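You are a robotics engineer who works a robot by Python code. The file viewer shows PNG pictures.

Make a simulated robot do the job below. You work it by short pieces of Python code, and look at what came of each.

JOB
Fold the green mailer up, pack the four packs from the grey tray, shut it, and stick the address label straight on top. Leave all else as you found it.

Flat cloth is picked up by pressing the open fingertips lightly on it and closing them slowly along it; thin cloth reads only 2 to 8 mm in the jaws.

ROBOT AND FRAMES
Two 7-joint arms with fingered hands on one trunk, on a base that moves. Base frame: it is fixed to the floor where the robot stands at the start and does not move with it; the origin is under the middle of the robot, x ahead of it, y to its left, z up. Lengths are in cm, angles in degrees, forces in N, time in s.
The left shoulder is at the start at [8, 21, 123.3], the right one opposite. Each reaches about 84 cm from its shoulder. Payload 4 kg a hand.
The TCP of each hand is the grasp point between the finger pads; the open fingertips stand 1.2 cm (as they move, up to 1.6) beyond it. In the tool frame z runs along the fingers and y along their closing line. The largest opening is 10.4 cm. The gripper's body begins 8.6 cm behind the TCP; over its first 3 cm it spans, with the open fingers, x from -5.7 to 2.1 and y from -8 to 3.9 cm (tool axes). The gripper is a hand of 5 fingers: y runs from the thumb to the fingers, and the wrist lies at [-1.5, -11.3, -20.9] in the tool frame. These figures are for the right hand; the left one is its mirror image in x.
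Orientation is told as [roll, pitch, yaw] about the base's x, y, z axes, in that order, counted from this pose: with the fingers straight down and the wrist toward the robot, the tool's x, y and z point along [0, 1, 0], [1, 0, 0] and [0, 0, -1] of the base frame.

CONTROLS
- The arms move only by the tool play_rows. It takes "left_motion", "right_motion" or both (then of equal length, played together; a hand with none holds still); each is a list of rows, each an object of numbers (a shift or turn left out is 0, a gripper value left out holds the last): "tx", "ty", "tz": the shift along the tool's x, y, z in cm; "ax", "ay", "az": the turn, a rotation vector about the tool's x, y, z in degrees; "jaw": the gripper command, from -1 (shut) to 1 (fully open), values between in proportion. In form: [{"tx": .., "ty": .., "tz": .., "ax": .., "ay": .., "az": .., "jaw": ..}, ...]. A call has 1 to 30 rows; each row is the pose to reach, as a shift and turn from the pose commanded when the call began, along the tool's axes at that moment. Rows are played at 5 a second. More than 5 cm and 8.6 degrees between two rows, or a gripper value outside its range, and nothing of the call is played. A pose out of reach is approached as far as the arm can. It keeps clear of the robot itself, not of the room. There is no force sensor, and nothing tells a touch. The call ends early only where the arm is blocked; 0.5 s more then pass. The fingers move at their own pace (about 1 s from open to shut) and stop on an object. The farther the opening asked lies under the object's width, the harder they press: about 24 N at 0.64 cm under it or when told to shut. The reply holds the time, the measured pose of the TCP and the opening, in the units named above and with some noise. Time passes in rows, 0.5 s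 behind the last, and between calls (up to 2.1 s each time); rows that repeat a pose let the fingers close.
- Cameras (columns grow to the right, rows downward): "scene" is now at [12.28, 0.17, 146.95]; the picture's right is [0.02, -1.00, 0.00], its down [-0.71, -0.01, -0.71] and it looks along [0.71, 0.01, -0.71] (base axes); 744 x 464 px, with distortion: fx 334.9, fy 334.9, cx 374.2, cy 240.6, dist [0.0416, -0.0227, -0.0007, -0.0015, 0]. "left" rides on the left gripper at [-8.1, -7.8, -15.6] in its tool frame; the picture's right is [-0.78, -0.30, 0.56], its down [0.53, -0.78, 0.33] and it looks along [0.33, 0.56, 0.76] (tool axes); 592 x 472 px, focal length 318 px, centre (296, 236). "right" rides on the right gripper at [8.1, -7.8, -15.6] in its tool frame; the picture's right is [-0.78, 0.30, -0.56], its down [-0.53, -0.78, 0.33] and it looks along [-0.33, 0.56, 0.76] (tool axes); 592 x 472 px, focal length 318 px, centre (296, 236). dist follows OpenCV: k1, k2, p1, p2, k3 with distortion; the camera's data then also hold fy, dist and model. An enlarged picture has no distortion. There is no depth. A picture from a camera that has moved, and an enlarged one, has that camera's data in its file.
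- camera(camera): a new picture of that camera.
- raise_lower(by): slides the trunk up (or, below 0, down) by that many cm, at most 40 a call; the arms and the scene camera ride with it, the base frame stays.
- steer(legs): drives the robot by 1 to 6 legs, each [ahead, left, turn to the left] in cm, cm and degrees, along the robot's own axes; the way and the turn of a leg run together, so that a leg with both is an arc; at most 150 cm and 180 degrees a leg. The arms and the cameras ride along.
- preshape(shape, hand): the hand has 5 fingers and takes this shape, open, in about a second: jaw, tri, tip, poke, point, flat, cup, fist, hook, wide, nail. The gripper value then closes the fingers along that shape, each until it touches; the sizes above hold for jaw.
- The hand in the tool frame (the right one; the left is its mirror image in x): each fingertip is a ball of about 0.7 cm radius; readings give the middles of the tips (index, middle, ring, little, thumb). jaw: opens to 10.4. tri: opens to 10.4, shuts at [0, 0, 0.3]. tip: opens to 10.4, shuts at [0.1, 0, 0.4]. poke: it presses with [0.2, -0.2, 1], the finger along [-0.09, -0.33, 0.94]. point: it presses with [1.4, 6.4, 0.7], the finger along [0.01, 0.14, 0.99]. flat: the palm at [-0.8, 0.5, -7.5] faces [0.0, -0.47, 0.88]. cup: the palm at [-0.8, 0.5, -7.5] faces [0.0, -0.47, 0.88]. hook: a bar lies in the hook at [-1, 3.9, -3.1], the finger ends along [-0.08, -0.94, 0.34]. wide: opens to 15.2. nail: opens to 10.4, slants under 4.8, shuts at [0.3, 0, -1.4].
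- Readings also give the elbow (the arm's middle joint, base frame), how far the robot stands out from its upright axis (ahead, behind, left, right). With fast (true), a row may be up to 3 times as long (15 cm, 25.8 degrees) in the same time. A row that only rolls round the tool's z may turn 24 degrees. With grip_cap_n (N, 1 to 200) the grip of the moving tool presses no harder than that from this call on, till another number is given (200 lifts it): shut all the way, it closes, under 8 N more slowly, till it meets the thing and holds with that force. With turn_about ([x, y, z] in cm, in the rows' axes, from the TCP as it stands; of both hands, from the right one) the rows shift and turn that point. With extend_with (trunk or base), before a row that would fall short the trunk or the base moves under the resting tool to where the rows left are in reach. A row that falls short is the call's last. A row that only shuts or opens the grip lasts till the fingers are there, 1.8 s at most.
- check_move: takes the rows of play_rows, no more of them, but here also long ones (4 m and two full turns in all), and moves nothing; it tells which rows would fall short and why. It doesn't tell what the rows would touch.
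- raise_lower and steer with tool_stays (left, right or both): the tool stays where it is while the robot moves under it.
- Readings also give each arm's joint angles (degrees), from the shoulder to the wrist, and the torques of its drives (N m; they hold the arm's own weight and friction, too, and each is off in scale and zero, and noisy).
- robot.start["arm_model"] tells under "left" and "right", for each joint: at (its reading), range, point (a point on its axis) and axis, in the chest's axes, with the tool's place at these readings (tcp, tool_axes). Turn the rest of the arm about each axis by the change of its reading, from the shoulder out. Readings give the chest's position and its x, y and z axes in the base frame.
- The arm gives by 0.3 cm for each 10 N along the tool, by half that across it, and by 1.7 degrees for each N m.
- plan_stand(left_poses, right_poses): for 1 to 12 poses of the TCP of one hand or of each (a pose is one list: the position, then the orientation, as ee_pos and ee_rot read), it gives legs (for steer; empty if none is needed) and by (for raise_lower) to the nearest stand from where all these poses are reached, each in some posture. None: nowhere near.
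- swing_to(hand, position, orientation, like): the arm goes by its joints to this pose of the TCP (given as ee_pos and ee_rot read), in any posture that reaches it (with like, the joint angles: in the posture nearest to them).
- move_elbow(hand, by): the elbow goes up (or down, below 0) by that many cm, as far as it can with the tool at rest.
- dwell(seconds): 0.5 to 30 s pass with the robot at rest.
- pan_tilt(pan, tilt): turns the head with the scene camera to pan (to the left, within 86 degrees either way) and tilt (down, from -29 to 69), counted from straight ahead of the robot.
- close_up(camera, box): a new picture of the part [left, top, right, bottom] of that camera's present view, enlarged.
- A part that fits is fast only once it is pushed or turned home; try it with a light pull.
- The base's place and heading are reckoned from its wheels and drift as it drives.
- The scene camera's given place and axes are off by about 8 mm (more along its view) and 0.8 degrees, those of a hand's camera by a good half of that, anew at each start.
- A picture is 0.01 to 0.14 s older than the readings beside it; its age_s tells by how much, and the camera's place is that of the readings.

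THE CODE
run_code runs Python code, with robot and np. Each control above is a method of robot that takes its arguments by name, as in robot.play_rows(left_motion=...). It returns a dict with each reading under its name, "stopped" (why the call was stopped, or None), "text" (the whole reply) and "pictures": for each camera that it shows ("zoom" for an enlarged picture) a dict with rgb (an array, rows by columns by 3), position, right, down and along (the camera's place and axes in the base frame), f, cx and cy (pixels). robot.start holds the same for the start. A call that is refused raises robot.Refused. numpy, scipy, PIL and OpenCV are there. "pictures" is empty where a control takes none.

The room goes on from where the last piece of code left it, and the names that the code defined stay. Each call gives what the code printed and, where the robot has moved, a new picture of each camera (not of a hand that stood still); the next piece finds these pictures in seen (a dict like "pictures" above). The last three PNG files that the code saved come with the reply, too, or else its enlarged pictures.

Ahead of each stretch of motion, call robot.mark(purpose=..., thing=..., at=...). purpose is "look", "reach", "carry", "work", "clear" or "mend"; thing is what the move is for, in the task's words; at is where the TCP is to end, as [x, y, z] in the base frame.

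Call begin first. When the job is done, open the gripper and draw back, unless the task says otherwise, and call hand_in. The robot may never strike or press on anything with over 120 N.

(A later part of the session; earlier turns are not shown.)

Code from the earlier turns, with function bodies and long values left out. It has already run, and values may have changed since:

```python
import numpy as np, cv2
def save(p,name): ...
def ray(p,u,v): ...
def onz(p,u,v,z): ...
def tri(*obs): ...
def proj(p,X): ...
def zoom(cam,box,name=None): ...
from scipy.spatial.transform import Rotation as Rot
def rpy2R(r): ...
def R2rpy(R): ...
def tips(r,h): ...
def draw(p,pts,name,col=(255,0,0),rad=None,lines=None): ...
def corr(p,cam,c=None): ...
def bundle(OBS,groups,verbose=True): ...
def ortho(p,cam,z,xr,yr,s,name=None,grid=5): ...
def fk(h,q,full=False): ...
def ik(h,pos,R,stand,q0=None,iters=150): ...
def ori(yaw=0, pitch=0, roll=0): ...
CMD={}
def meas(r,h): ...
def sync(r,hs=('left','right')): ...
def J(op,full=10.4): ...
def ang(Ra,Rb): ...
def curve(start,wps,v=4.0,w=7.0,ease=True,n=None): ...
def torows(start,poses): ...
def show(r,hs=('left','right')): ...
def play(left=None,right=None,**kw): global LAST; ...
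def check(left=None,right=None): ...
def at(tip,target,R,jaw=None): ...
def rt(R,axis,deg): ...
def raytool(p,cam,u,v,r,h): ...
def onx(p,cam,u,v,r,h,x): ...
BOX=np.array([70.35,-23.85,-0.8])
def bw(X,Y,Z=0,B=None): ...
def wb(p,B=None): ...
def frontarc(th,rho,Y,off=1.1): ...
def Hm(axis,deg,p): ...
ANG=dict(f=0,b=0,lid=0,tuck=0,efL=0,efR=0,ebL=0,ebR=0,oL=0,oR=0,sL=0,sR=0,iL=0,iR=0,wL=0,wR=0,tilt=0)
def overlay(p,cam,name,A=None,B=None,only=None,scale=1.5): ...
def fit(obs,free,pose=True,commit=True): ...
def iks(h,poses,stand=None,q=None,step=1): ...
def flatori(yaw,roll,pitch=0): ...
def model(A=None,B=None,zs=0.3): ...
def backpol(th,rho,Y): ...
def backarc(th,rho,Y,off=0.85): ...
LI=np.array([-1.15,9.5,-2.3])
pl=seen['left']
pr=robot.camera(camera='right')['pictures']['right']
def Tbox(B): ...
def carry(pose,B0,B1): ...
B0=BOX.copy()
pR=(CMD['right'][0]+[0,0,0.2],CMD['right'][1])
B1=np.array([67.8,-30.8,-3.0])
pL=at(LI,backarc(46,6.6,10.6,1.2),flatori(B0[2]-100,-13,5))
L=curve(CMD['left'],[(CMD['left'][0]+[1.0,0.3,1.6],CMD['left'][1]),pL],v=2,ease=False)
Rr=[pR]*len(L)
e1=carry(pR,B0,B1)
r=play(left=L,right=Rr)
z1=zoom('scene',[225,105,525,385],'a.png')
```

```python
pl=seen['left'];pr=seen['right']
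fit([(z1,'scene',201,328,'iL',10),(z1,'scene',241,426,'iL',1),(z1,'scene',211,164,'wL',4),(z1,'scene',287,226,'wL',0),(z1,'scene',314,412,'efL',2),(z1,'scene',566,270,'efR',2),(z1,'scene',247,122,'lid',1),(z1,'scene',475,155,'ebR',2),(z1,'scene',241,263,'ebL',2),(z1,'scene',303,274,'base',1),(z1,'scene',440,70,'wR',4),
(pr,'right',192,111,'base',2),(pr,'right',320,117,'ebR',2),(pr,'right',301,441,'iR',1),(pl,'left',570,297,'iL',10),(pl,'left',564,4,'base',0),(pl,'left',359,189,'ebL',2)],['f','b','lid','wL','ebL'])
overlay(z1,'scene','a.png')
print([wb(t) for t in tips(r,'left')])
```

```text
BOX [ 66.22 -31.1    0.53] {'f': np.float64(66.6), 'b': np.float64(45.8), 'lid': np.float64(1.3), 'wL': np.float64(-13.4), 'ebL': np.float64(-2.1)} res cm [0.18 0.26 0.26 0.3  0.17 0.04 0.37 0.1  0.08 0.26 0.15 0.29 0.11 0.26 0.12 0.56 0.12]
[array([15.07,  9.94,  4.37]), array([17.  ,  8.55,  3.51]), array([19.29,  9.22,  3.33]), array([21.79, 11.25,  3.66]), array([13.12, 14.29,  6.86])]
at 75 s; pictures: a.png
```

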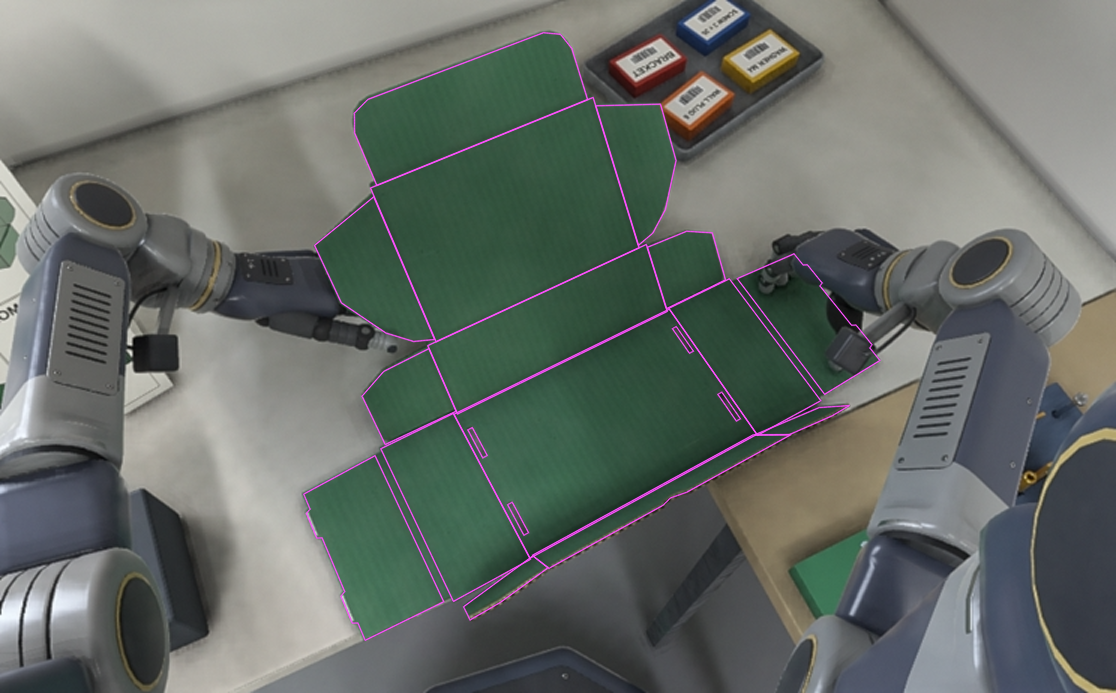

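```python
yb=BOX[2]
hp=bw(-6.2,5.5,0.5)
robot.mark(purpose='reach',thing='green mailer front wall',at=list(hp))
Rr=curve(CMD['right'],[(bw(-2,-20,7.5),ori(yb+1,3),J(7)),(bw(-7.5,-6,10),ori(yb,9),J(6)),(bw(-9,4.5,9),ori(yb,12),J(6)),(bw(-7.6,5.5,4.5),ori(yb,10),J(4.5))],v=4.2,ease=False)
Rr+=[(bw(-6.8,5.5,2.6),ori(yb,7),J(3.5)),(bw(-6.3,5.5,1.5),ori(yb,6)),(bw(-6.2,5.5,0.8),ori(yb,6)),(hp,ori(yb,6))]
check(right=Rr)
r=play(right=Rr);print([wb(t) for t in tips(r,'right')],r['right_joint torques'])
z1=zoom('scene',[225,105,525,385]);overlay(z1,'scene','b.png')
pl=robot.camera(camera='left')['pictures']['left'];overlay(pl,'left','a.png')
```

```text
every row is in reach
right fingertips at the last pose, as now bent (base frame): [[64.9, -25.0, 80.6], [64.9, -26.7, 80.8], [65.0, -28.4, 81.1], [64.8, -29.9, 82.7], [54.9, -25.9, 79.7]]
t 79.3 stopped None chest z 130.33
  right [ 60.12 -25.62  81.19] [0.1, -6.7, 0.5] err [0.15 0.04 0.69] 0.7deg w 3.55 elbow [19.34, -19.04, 110.83] q [22.0, -45.5, -17.4, 110.4, 12.7, -26.7, -35.8]
[array([-3.71,  6.17,  1.06]), array([-3.52,  4.42,  1.18]), array([-3.53,  2.78,  1.56]), array([-3.47,  1.3 ,  2.64]), array([-8.73,  5.56,  0.51])] [-0.57, -2.83, 0.77, 0.51, -0.37, -0.17, -0.18]
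at 79 s; pictures: scene, right, b.png, a.png
```

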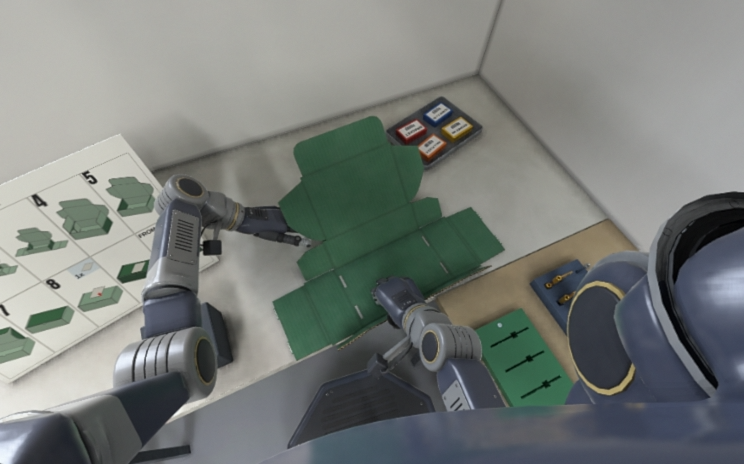

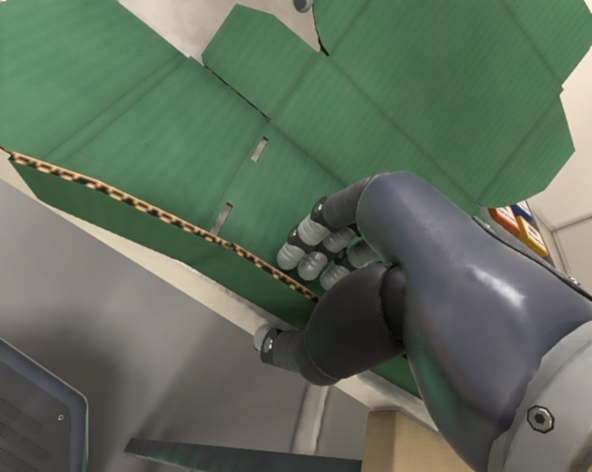

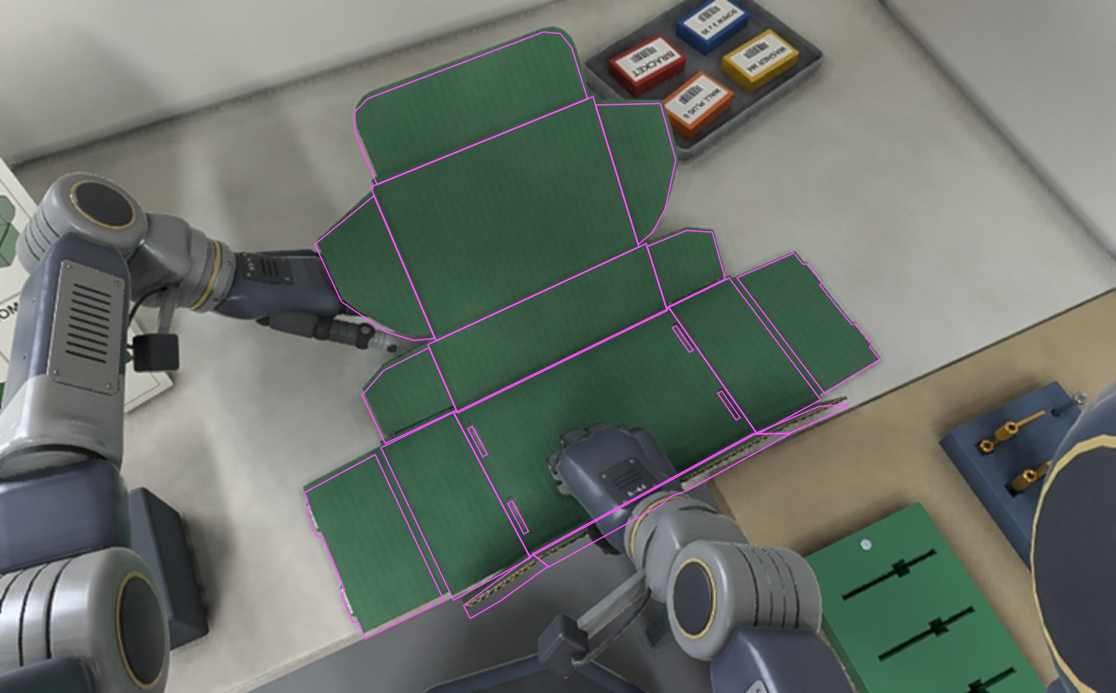

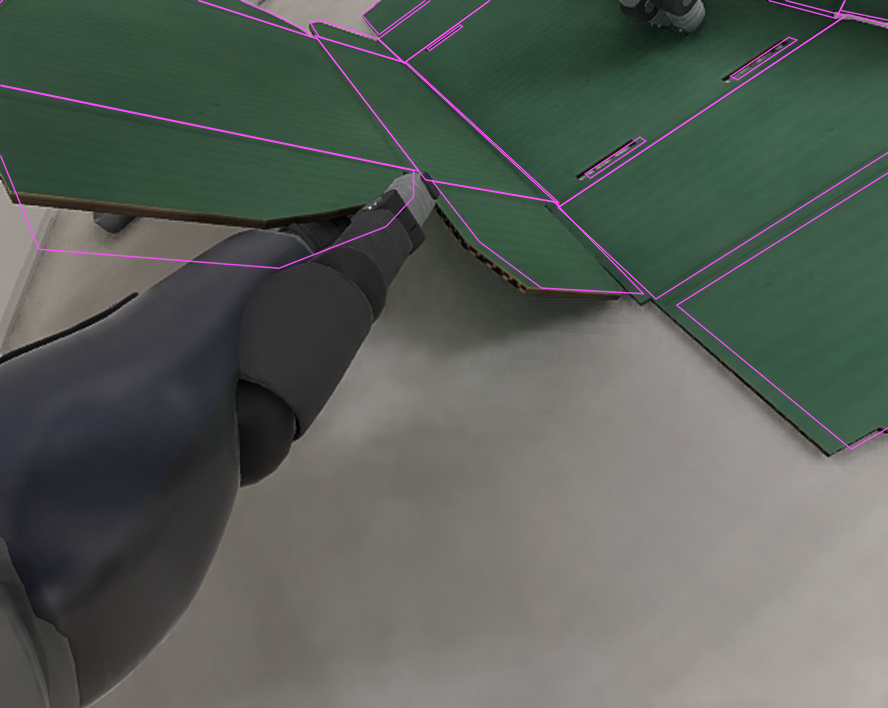

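```python
BOX[0]+=0.25;ANG.update(wL=0)
RB=flatori(BOX[2]-102,-13,5)
L=[at(LI,backarc(t,rho,10.4),RB) for t,rho in ((42,7.4),(52,6.6),(63,6.2),(75,6),(88,5.9),(101,5.8),(113,5.7),(124,5.7),(133,5.7),(140,5.7))]
robot.mark(purpose='work',thing='green mailer back wall',at=list(L[-1][0]))
r=play(left=L);print([wb(t) for t in tips(r,'left')],[wb(t) for t in tips(r,'right')],r['left_joint torques'],r['right_joint torques'])
z1=zoom('scene',[225,185,525,415],'b.png');pr=robot.camera(camera='right')['pictures']['right'];save(pr,'a.png')
```

```text
t 81.8 stopped None chest z 130.35
  left [ 71.48 -11.59  81.42] [-12.2, -4.8, -94.5] err [ 0.07 -0.11  0.16] 1.0deg w 9.59 elbow [49.62, 9.29, 100.49] q [-3.6, 8.8, -1.1, 78.0, 43.3, -89.2, -76.0]
[array([ 3.95, 10.09,  4.97]), array([5.79, 8.91, 4.  ]), array([8.05, 9.67, 3.81]), array([10.57, 11.87,  3.97]), array([ 1.69, 14.6 ,  7.18])] [array([-3.86,  6.22,  1.1 ]), array([-3.77,  4.47,  1.06]), array([-3.76,  2.82,  1.6 ]), array([-3.71,  1.34,  2.69]), array([-8.79,  5.6 ,  0.63])] [-1.37, 3.91, -0.85, 4.85, 1.39, -1.22, -0.28] [-0.48, -3.57, 0.51, 1.11, -0.34, -0.27, -0.06]
at 82 s; pictures: scene, right, left, b.png, a.png
```

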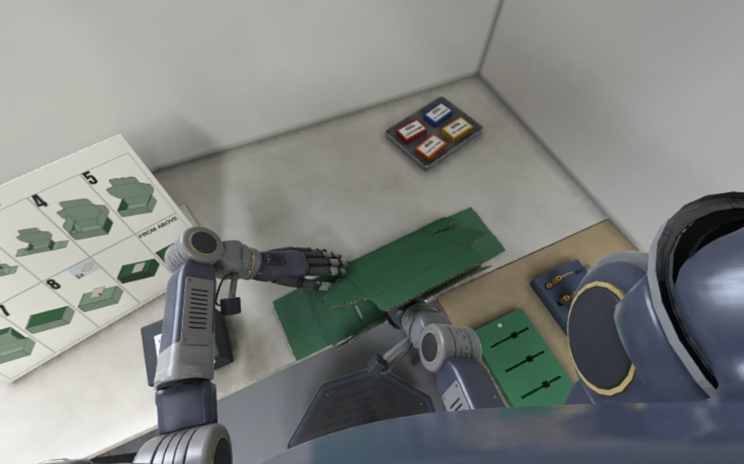

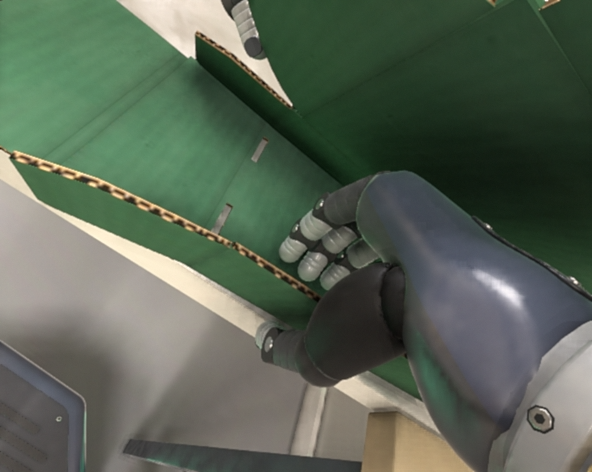

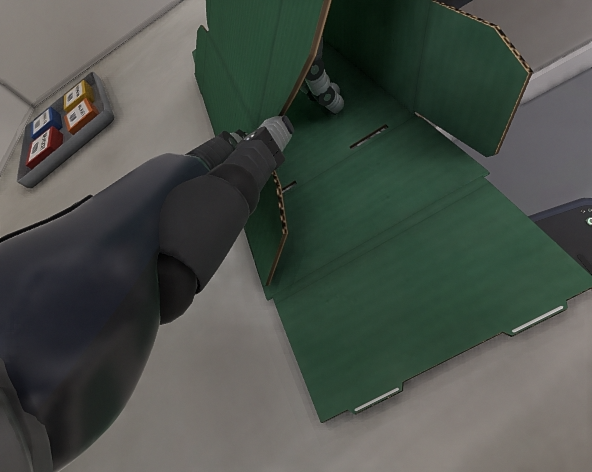

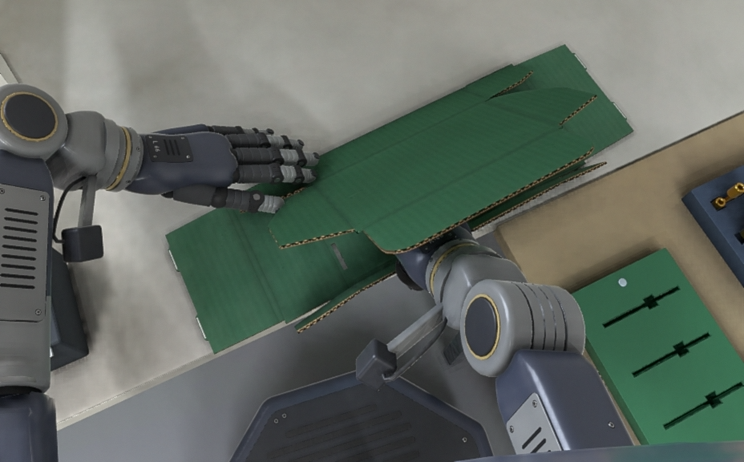

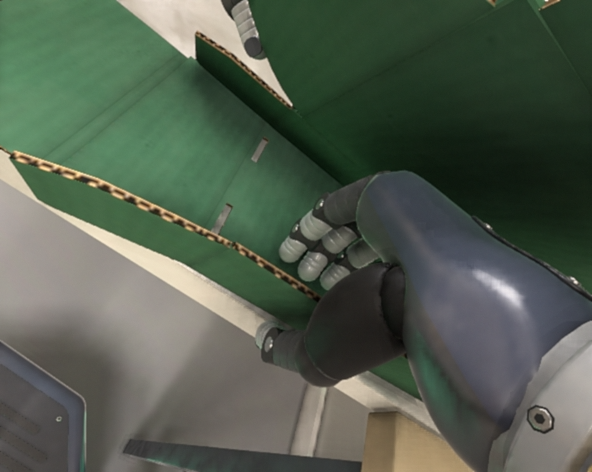

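```python
TT=np.array([0,-0.85,0.3])
tp=bw(-8.7,5.5,1.0)
Rr=[(bw(-6.5,5.5,1.3),ori(yb,9),J(2.6)),(bw(-7.1,5.5,1.5),ori(yb,15),J(1.4)),(bw(-7.9,5.5,1.6),ori(yb,21),J(0.4))]
L=[at(LI,backarc(t,5.7,10.4),RB) for t in (142,145,149,154,159,163,165,165,165)]
check(right=Rr);iks('right',Rr)
robot.mark(purpose='work',thing='green mailer back wall',at=list(L[-1][0]))
r=play(left=L,right=Rr);print([wb(t) for t in tips(r,'left')],[wb(t) for t in tips(r,'right')],r['left_joint torques'],r['right_joint torques'])
z1=zoom('scene',[225,185,525,415],'b.png')
```

```text
every row is in reach
right fingertips at the last pose, as now bent (base frame): [[61.2, -25.0, 82.3], [60.8, -26.7, 82.2], [60.8, -28.3, 82.5], [60.5, -29.8, 83.7], [56.2, -25.7, 80.5]]
[ 59.92 -25.66  81.3 ] q [ 15. -46. -15. 110.  12. -22. -31.] e 0.0 elb [ 18. -21. 111.] wrist [ 46. -27. 100.]
[ 59.32 -25.66  81.5 ] q [  5. -48. -11. 108.  17. -10. -30.] e 0.0 elb [ 16. -25. 112.] wrist [ 43. -27.  99.]
[ 58.52 -25.67  81.6 ] q [ -4. -50.  -9. 105.  22.   3. -29.] e 0.0 elb [ 15. -28. 112.] wrist [ 40. -27.  97.]
t 84.4 stopped None chest z 130.27
  left [ 70.07 -11.73  80.13] [-12.1, -6.4, -94.6] err [ 0.12 -0.23  0.89] 2.2deg w 0.0 elbow [48.13, 9.83, 100.38] q [-3.7, 6.2, -1.0, 77.1, 45.2, -86.5, -78.9]
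  right [ 58.01 -25.65  81.45] [-0.1, -20.5, 0.4] err [-0.51  0.02 -0.15] 0.5deg w 1.02 elbow [14.32, -27.94, 112.61] q [-3.5, -50.0, -8.9, 104.4, 28.0, 3.0, -35.4]
[array([2.47, 9.92, 4.3 ]), array([4.33, 8.93, 2.99]), array([6.63, 9.61, 2.79]), array([ 9.1 , 11.85,  3.06]), array([ 0.33, 14.63,  6.21])] [array([-7.69,  6.03,  1.65]), array([-7.57,  4.38,  1.52]), array([-7.57,  2.78,  1.67]), array([-7.73,  1.18,  3.  ]), array([-8.96,  5.43,  1.17])] [-1.1, 1.53, -0.87, 1.53, -1.24, -0.69, -0.4] [-0.22, 0.6, -1.56, 8.75, 0.08, 2.3, 0.2]
at 85 s; pictures: scene, right, left, b.png
```

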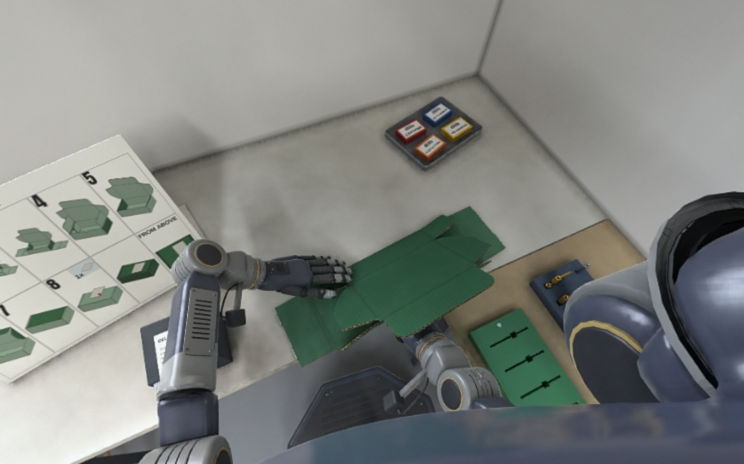

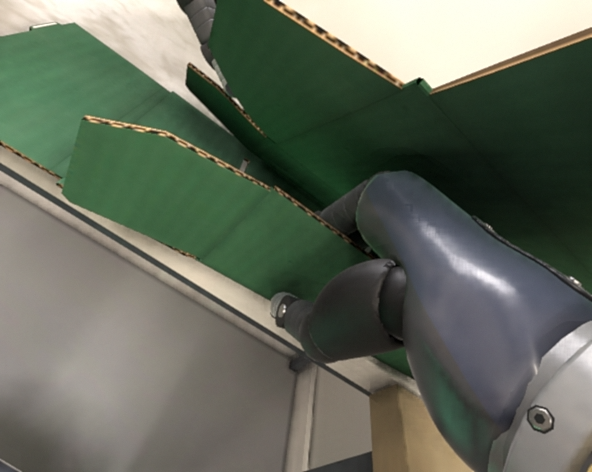

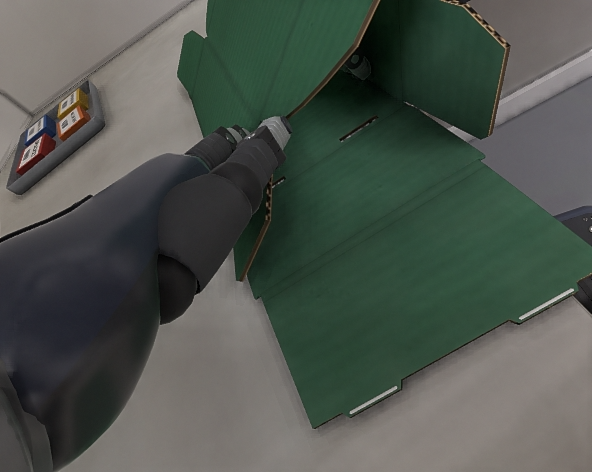

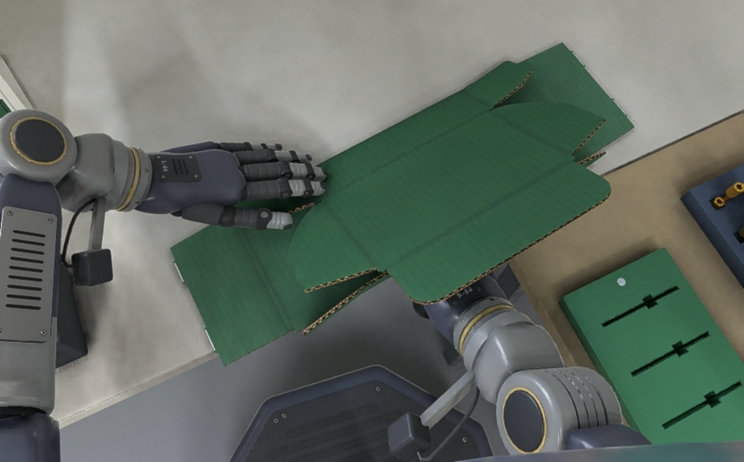

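```python
pl=seen['left'];pr=seen['right'];ANG.update(b=145,lid=-8,ebL=-8,ebR=-8)
fit([(z1,'scene',171,249,'iL',10),(z1,'scene',226,365,'iL',1),(z1,'scene',562,43,'iR',10),(z1,'scene',633,127,'iR',1),(z1,'scene',306,292,'wL',4),(z1,'scene',605,121,'wR',4),(z1,'scene',305,333,'efL',2),(z1,'scene',385,275,'lid',1),(z1,'scene',532,72,'ebR',2),
(pr,'right',188,65,'ebL',2),(pr,'right',268,140,'b',1),(pr,'right',84,118,'efL',2),(pr,'right',421,80,'lid',1),(pl,'left',313,428,'iL',10),(pl,'left',408,103,'base',0),(pl,'left',508,46,'efL',2),(pl,'left',240,279,'ebL',1)],['f','b','lid','ebL','ebR'])
overlay(pl,'left','a.png');overlay(pr,'right','b.png')
```

```text
BOX [ 65.77 -31.56   2.25] {'f': np.float64(82.0), 'b': np.float64(141.3), 'lid': np.float64(-0.5), 'ebL': np.float64(-10.9), 'ebR': np.float64(-8.6)} res cm [0.05 0.14 0.12 0.19 0.13 0.07 0.08 0.38 0.08 0.12 0.09 0.15 0.04 0.21 0.09 0.08 0.35]
at 85 s; pictures: a.png, b.png
```

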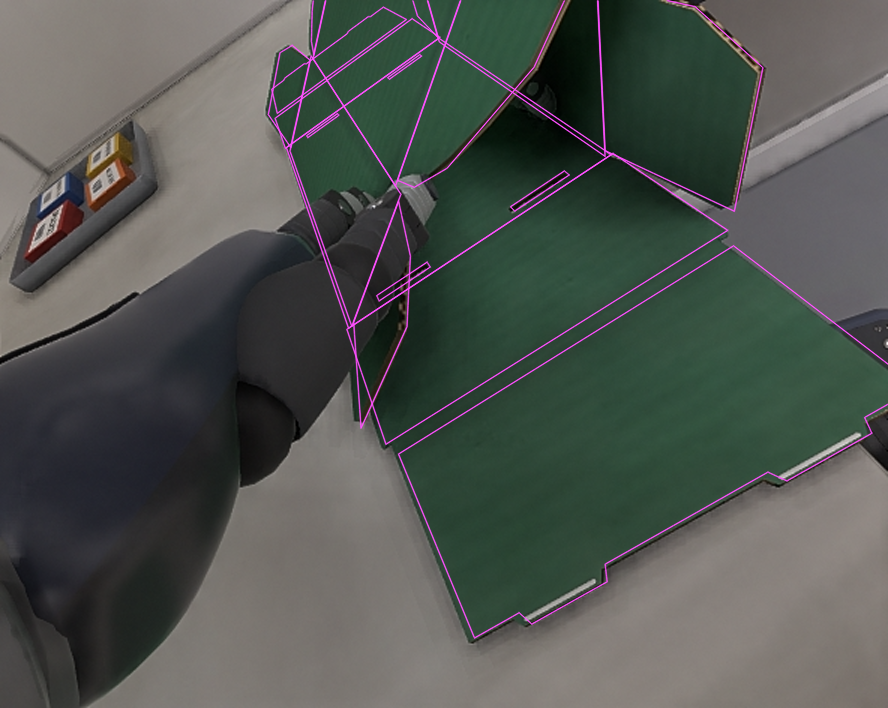

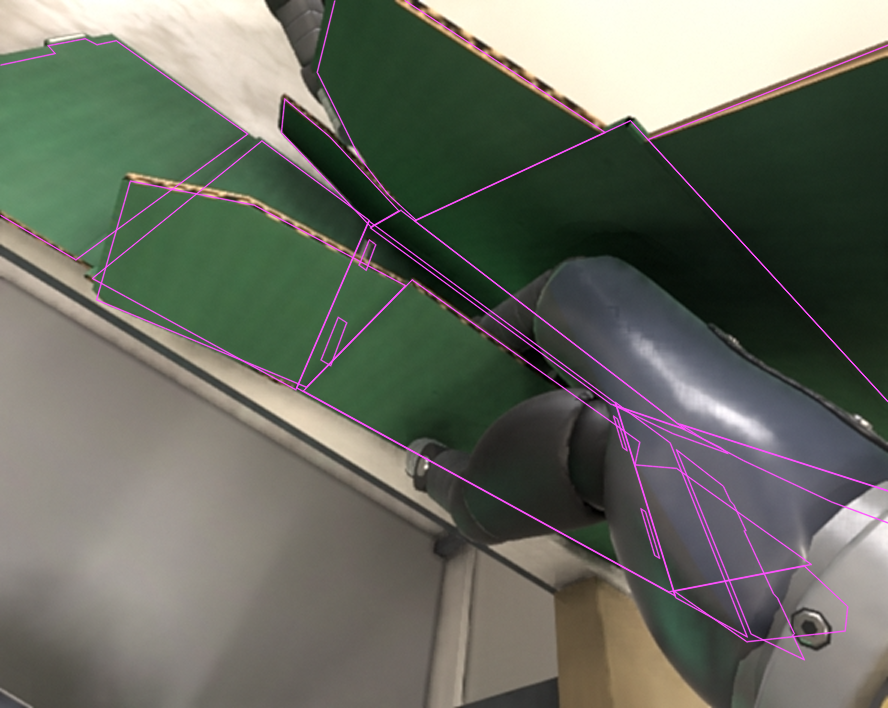

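```python
RB=flatori(BOX[2]-103,-13,5)
L=[at(LI,backarc(t,rho,10.3),RB) for t,rho in ((148,5.8),(135,5.8),(120,5.9),(104,6),(88,6.1),(73,6.3),(60,6.6),(52,6.8))]
e=L[-1]
L+=curve(e,[at(LI,backarc(52,7.6,15),flatori(BOX[2]-97,-13,4)),at(LI,bw(9,22.5,11),flatori(BOX[2]-70,-8,0))],v=3.5,ease=False)
iks('left',L[-5:])
Rr=[(CMD['right'][0],CMD['right'][1])]*4+[(bw(-7.5,5.7,1.5),ori(yb+4,14),-1)]
robot.mark(purpose='clear',thing='green mailer back wall',at=list(L[-1][0]))
r=play(left=L,right=Rr);print([wb(t) for t in tips(r,'right')],r['right_joint torques'])
z1=zoom('scene',[225,115,525,385],'b.png')
```

```text
[78.08 -6.05 82.8 ] q [ 10.  15.  -4.  74.  42. -92. -77.] e 0.0 elb [ 53.  10. 101.] wrist [ 83.   7. 102.]
[76.98 -4.   83.76] q [ 17.  10.  -9.  82.  42. -92. -73.] e 0.0 elb [ 51.  11. 100.] wrist [ 80.   9. 104.]
[75.3  -2.2  85.06] q [ 22.   4. -10.  91.  40. -93. -69.] e 0.0 elb [ 47.  10. 100.] wrist [ 77.  10. 105.]
[73.11 -0.76 86.69] q [ 22.  -2.  -7. 101.  38. -94. -66.] e 0.0 elb [ 44.  10. 100.] wrist [ 73.  12. 107.]
[70.48  0.2  88.61] q [ 18.  -9.  -1. 111.  36. -93. -62.] e 0.0 elb [ 40.   9. 101.] wrist [ 69.  12. 109.]
t 89.8 stopped None chest z 130.38
  left [70.52  0.14 88.78] [-6.8, 0.1, -64.0] err [ 0.04 -0.06  0.17] 0.3deg w 0.0 elbow [40.51, 10.13, 100.95] q [9.0, -9.1, 6.9, 111.5, 37.3, -92.1, -60.8]
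  right [ 57.84 -25.94  81.49] [-0.3, -13.9, 4.3] err [-0.21  0.22 -0.01] 0.4deg w 0.43 elbow [14.86, -26.6, 112.22] q [-0.5, -49.0, -6.9, 109.2, 25.8, -11.7, -36.6]
[array([-6.97,  6.45,  1.46]), array([-6.95,  4.81,  1.47]), array([-7.01,  3.21,  1.6 ]), array([-7.08,  1.79,  2.91]), array([-8.12,  5.92,  1.23])] [-0.56, -2.77, -0.17, 5.66, 0.15, 1.07, 0.07]
at 90 s; pictures: scene, right, left, b.png
```

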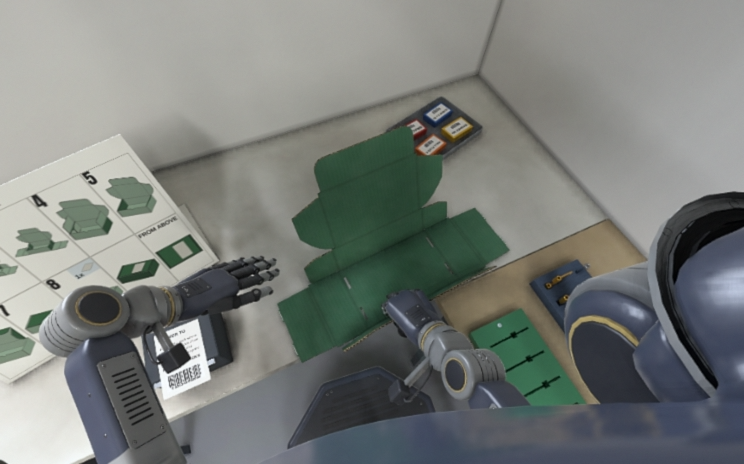

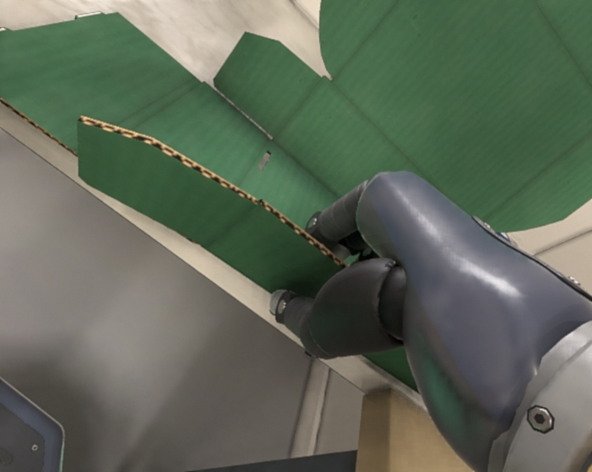

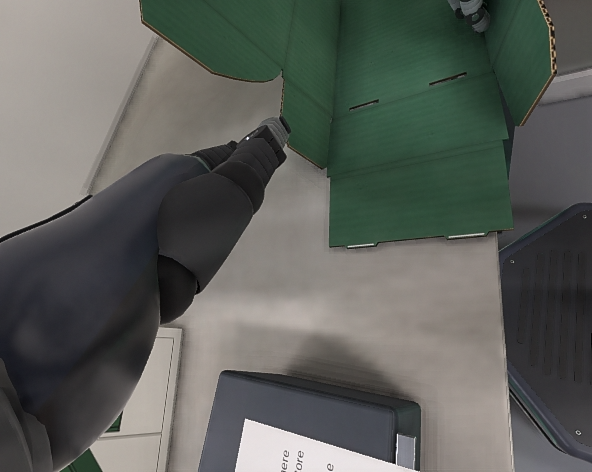

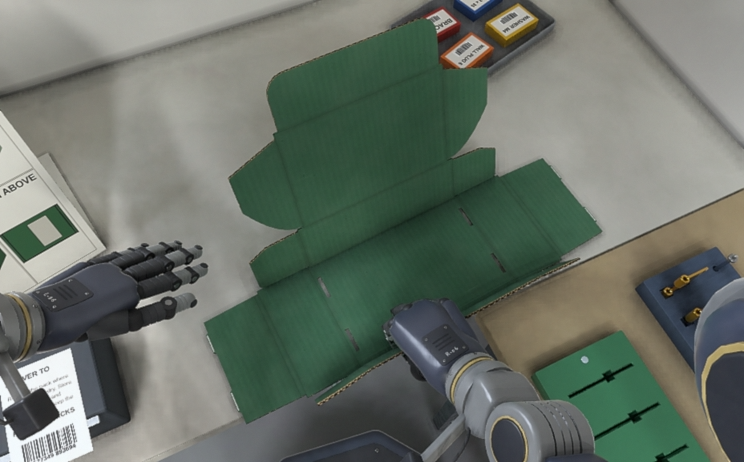

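```python
pl=seen['left'];pr=seen['right'];ANG.update(b=62,lid=0)
fit([(z1,'scene',204,322,'iL',10),(z1,'scene',246,424,'iL',1),(z1,'scene',543,158,'iR',10),(z1,'scene',602,233,'iR',1),(z1,'scene',228,178,'wL',4),(z1,'scene',487,69,'wR',4),(z1,'scene',319,404,'efL',2),(z1,'scene',578,259,'efR',2),(z1,'scene',274,134,'lid',1),(z1,'scene',495,149,'ebR',2),(z1,'scene',250,262,'ebL',2),
(pr,'right',246,32,'ebL',2),(pr,'right',329,79,'b',1),(pr,'right',80,117,'efL',2),(pr,'right',118,12,'iL',10),(pl,'left',330,247,'iL',10),(pl,'left',513,229,'iL',1),(pl,'left',555,72,'efL',2),(pl,'left',282,72,'wL',0)],['f','b','lid','ebL','ebR','efL','efR'])
overlay(z1,'scene','a.png');overlay(pl,'left','b.png')
robot.mark(purpose='reach',thing='green mailer left ears',at=list(bw(10,17,5)))
r=robot.preshape(shape='poke',hand='left');LAST=r;print(r['left_fingertips'])
```

```text
BOX [ 65.63 -32.01   0.05] {'f': np.float64(81.9), 'b': np.float64(67.4), 'lid': np.float64(4.8), 'ebL': np.float64(-1.4), 'ebR': np.float64(-0.3), 'efL': np.float64(-14.7), 'efR': np.float64(-10.7)} res cm [0.07 0.06 0.18 0.09 0.04 0.15 0.13 0.12 0.23 0.03 0.2  0.05 0.57 0.09 0.23 0.23 0.08 0.1  0.33]
[[-0.23, 0.42, 0.42], [0.96, -0.38, -4.37], [2.48, -0.8, -4.92], [3.86, -0.84, -5.58], [-1.17, 0.07, -3.7]]
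at 91 s; pictures: scene, a.png, b.png
```

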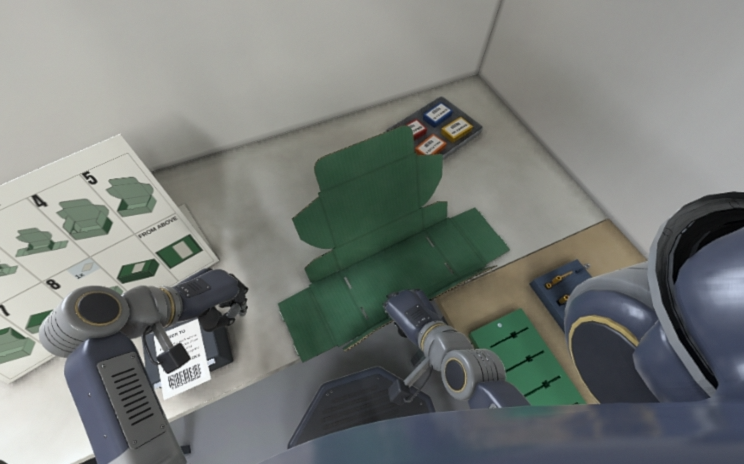

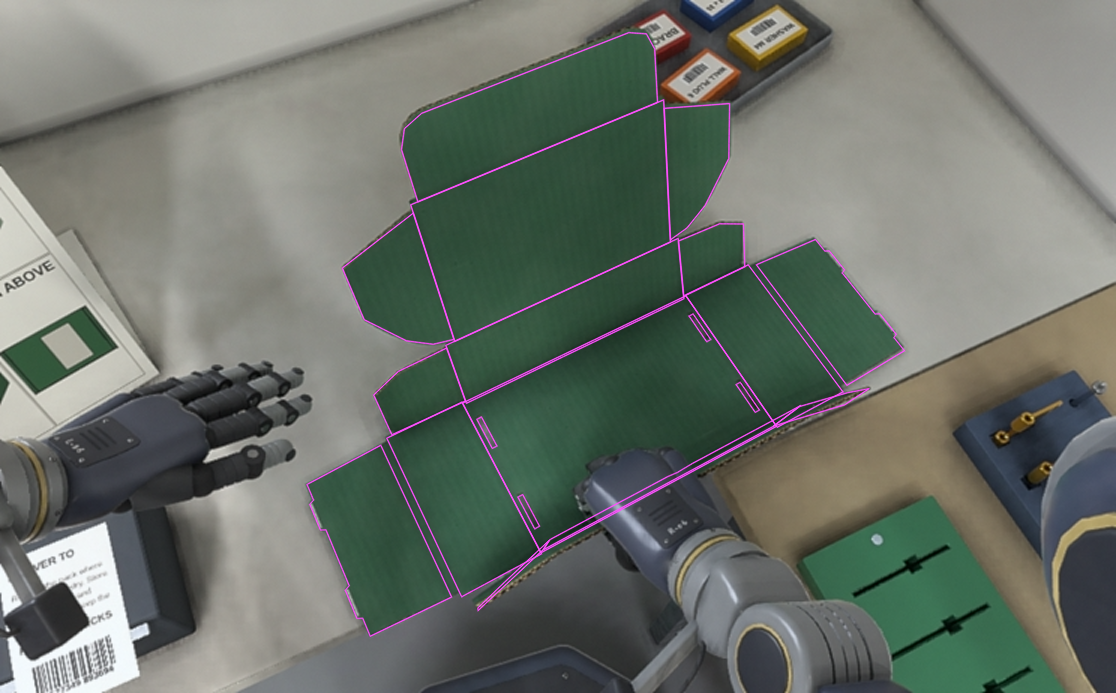

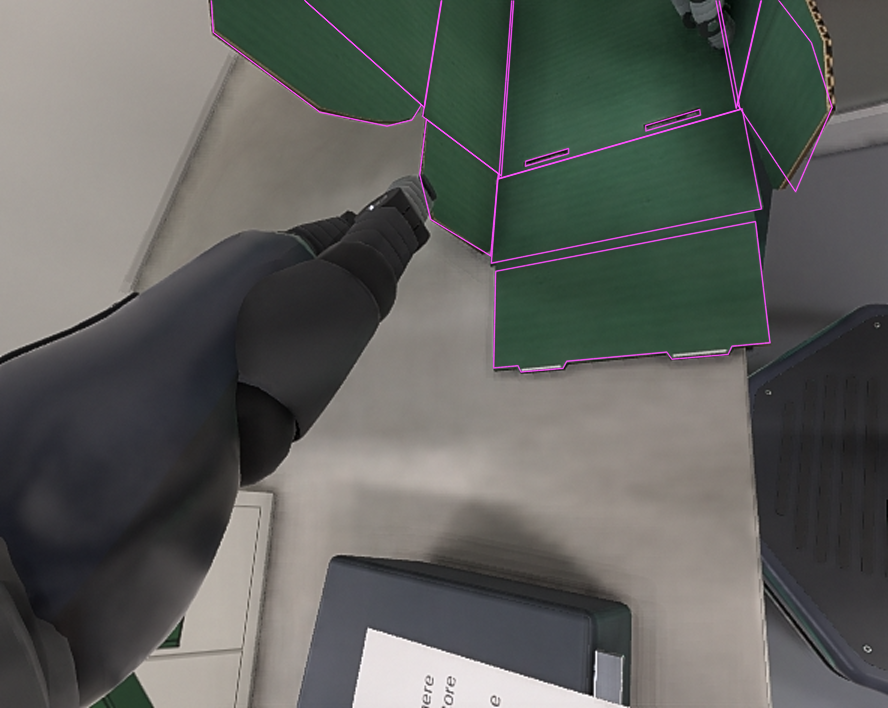

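```python
ANG.update(f=76,efL=-7,efR=-7)
def earpt(wall,s,phi,u=4.3,rr=4.7,off=0.9,a=None):
    a=np.radians(ANG[wall] if a is None else a);sg=-1 if wall=='f' else 1;p=np.radians(phi)
    ud=np.array([sg*np.cos(a),0,np.sin(a)]);n=np.array([-sg*np.sin(a),0,np.cos(a)]);Yh=np.array([0,s,0.])
    q=np.array([sg*7.35,s*11.25,0.15])+u*ud+rr*(np.cos(p)*Yh+np.sin(p)*n)+off*(np.sin(p)*Yh-np.cos(p)*n)
    return bw(*q)
PK=np.array(r['left_fingertips'][0]);yb=BOX[2]
Rr=[(bw(-7.4,5.9,1.9),ori(yb+3,13),J(2.8))]+curve((bw(-7.4,5.9,1.9),ori(yb+3,13)),[(bw(-6.6,-1.5,2.2),ori(yb,8),J(4.5)),(bw(-5.4,-3,2.0),ori(yb,4),J(5.2))],v=3.5,ease=False)+[(bw(-5.3,-3,1.1),ori(yb,4)),(bw(-5.3,-3,0.55),ori(yb,4))]
def PO(y,p,ro=0): return rt(ori(y,p),'y',ro)
print(PO(-70,20,15)@np.array([-8.1,-7.8,-15.6]),PO(-70,20,-15)@np.array([-8.1,-7.8,-15.6]))
```

```text
[-15.17   7.     9.52] [-8.07 11.11 13.46]
at 91 s; pictures: none, as the robot has not moved
```

```python
RE=PO(yb-70,24,14)
L=curve(CMD['left'],[at(PK,bw(11.5,23,8.5),RE),at(PK,earpt('b',1,-10,4.5,6.0)+[0.2,1.0,0.3],RE)],v=3.2,ease=False)
n0=max(len(Rr),len(L));L=L+[L[-1]]*(n0-len(L))
phis=[0,12,28,46,64,82,100,118,136,152,166,176,176]
L+=[at(PK,earpt('b',1,p,4.4,np.interp(p,[0,60],[5.7,4.7])),RE) for p in phis]
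print(len(L),n0,wb(L[-1][0]));check(left=L,right=Rr);iks('left',L,step=5)
robot.mark(purpose='work',thing='green mailer left back ear',at=list(L[-1][0]))
r=play(left=L,right=Rr);print([wb(t) for t in tips(r,'left')],[wb(t) for t in tips(r,'right')],r['left_joint torques'],r['right_joint torques'])
z1=zoom('scene',[265,185,435,355],'b.png')
```

```text
20 7 [7.83 7.2  4.94]
every row is in reach
left fingertips at the last pose, as now bent (base frame): [[73.6, -25.5, 84.9], [72.5, -22.9, 89.1], [73.7, -21.7, 89.7], [74.5, -21.0, 90.6], [71.2, -24.4, 88.2]]
right fingertips at the last pose, as now bent (base frame): [[60.9, -34.8, 80.5], [60.9, -36.1, 80.5], [60.8, -37.8, 80.6], [60.9, -39.2, 82.0], [59.7, -35.2, 80.5]]
[72.75 -1.4  88.68] q [  5.  -9.  10. 110.  41. -85. -64.] e 0.0 elb [ 40.  10. 101.] wrist [ 69.  12. 108.]
[ 76.95 -11.1   86.9 ] q [ -2. -15.   0. 100.  57. -48. -84.] e 0.0 elb [ 38.  12. 102.] wrist [ 67.   5. 101.]
[ 71.88 -16.1   85.59] q [ -7. -20.  -9. 101.  50. -33. -77.] e 0.0 elb [ 36.  14. 103.] wrist [ 62.   0. 100.]
[ 70.97 -22.93  85.97] q [ -3. -14. -27.  96.  27. -26. -53.] e 0.0 elb [ 38.  13. 102.] wrist [ 61.  -7. 100.]
t 96.1 stopped None chest z 130.28
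  left [ 73.39 -24.88  85.08] [14.0, -23.8, -69.7] err [-0.06 -0.08  0.14] 0.3deg w 0.0 elbow [41.27, 11.65, 101.01] q [8.2, -8.0, -38.8, 89.7, 25.7, -25.3, -49.5]
  right [ 60.32 -35.06  81.23] [-0.5, -4.8, -0.2] err [-0.01 -0.04  0.68] 1.0deg w 5.2 elbow [19.12, -26.78, 107.23] q [0.2, -36.6, 7.4, 110.4, 25.8, -35.7, -32.2]
[array([7.62, 6.98, 4.73]), array([6.71, 9.24, 9.32]), array([ 7.67, 10.43, 10.34]), array([ 8.47, 11.24, 11.03]), array([5.65, 8.25, 8.48])] [array([-1.99, -2.48,  1.12]), array([-1.98, -4.16,  1.11]), array([-1.93, -5.9 ,  1.51]), array([-1.98, -7.29,  2.72]), array([-8.71, -2.98,  0.69])] [0.26, 2.33, -0.23, 6.82, 0.38, 1.04, -0.05] [-0.95, -2.07, 0.01, 1.88, -0.19, -0.31, -0.06]
at 96 s; pictures: scene, right, left, b.png
```

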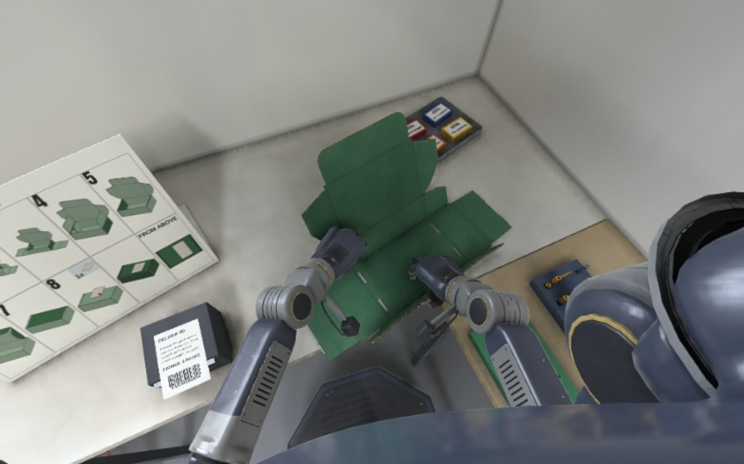

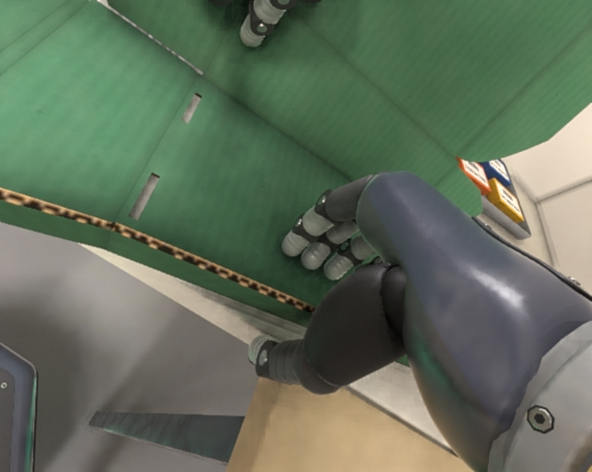

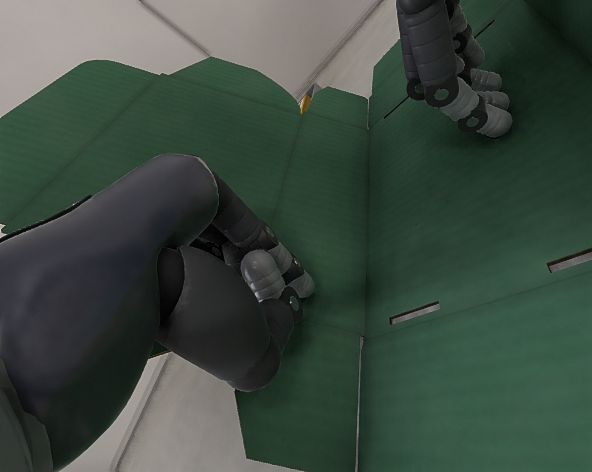

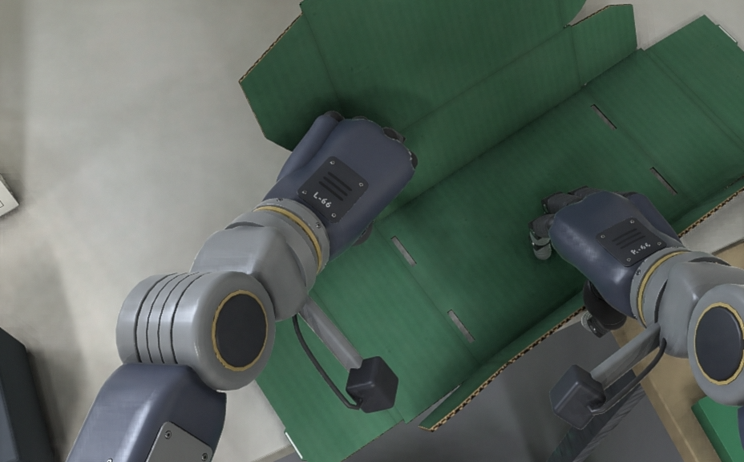

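```python
pl=seen['left'];pr=seen['right'];zz=zoom('scene',[265,95,545,375],'a.png');ps=seen['scene']
BOX[:]=[65,-35,7]
fit([(ps,'scene',329,359,'iL',1),(ps,'scene',473,191,'iR',10),(ps,'scene',511,226,'iR',1),(z1,'scene',239,80,'wL',4),(z1,'scene',632,5,'ebR',2),(z1,'scene',705,15,'iR',10),(z1,'scene',430,430,'efL',2),
(pr,'right',203,74,'base',1),(pr,'right',113,224,'f',1),(pl,'left',362,336,'base',1),(pl,'left',369,129,'base',2),(pl,'left',246,458,'ebL',2),(pl,'left',211,57,'wR',4),(pl,'left',163,73,'lid',2)],['f','b','lid','ebL'])
overlay(zz,'scene','a.png');overlay(pl,'left','b.png');overlay(pr,'right','c.png')
print([wb(t) for t in tips(r,'left')],[wb(t) for t in tips(r,'right')])
```

```text
BOX [ 67.04 -36.01   7.69] {'f': np.float64(69.7), 'b': np.float64(64.6), 'lid': np.float64(1.7), 'ebL': np.float64(-7.0)} res cm [0.12 0.32 0.34 0.08 0.2  0.16 0.08 0.2  0.09 0.34 0.07 0.12 0.1  0.07]
[array([ 7.61, 10.05,  4.73]), array([ 7.01, 12.42,  9.32]), array([ 8.12, 13.47, 10.34]), array([ 9.02, 14.16, 11.03]), array([ 5.83, 11.57,  8.48])] [array([-3.17,  1.95,  1.12]), array([-3.39,  0.29,  1.11]), array([-3.56, -1.44,  1.51]), array([-3.8 , -2.81,  2.72]), array([-9.9 ,  2.35,  0.69])]
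at 96 s; pictures: a.png, b.png, c.png
```

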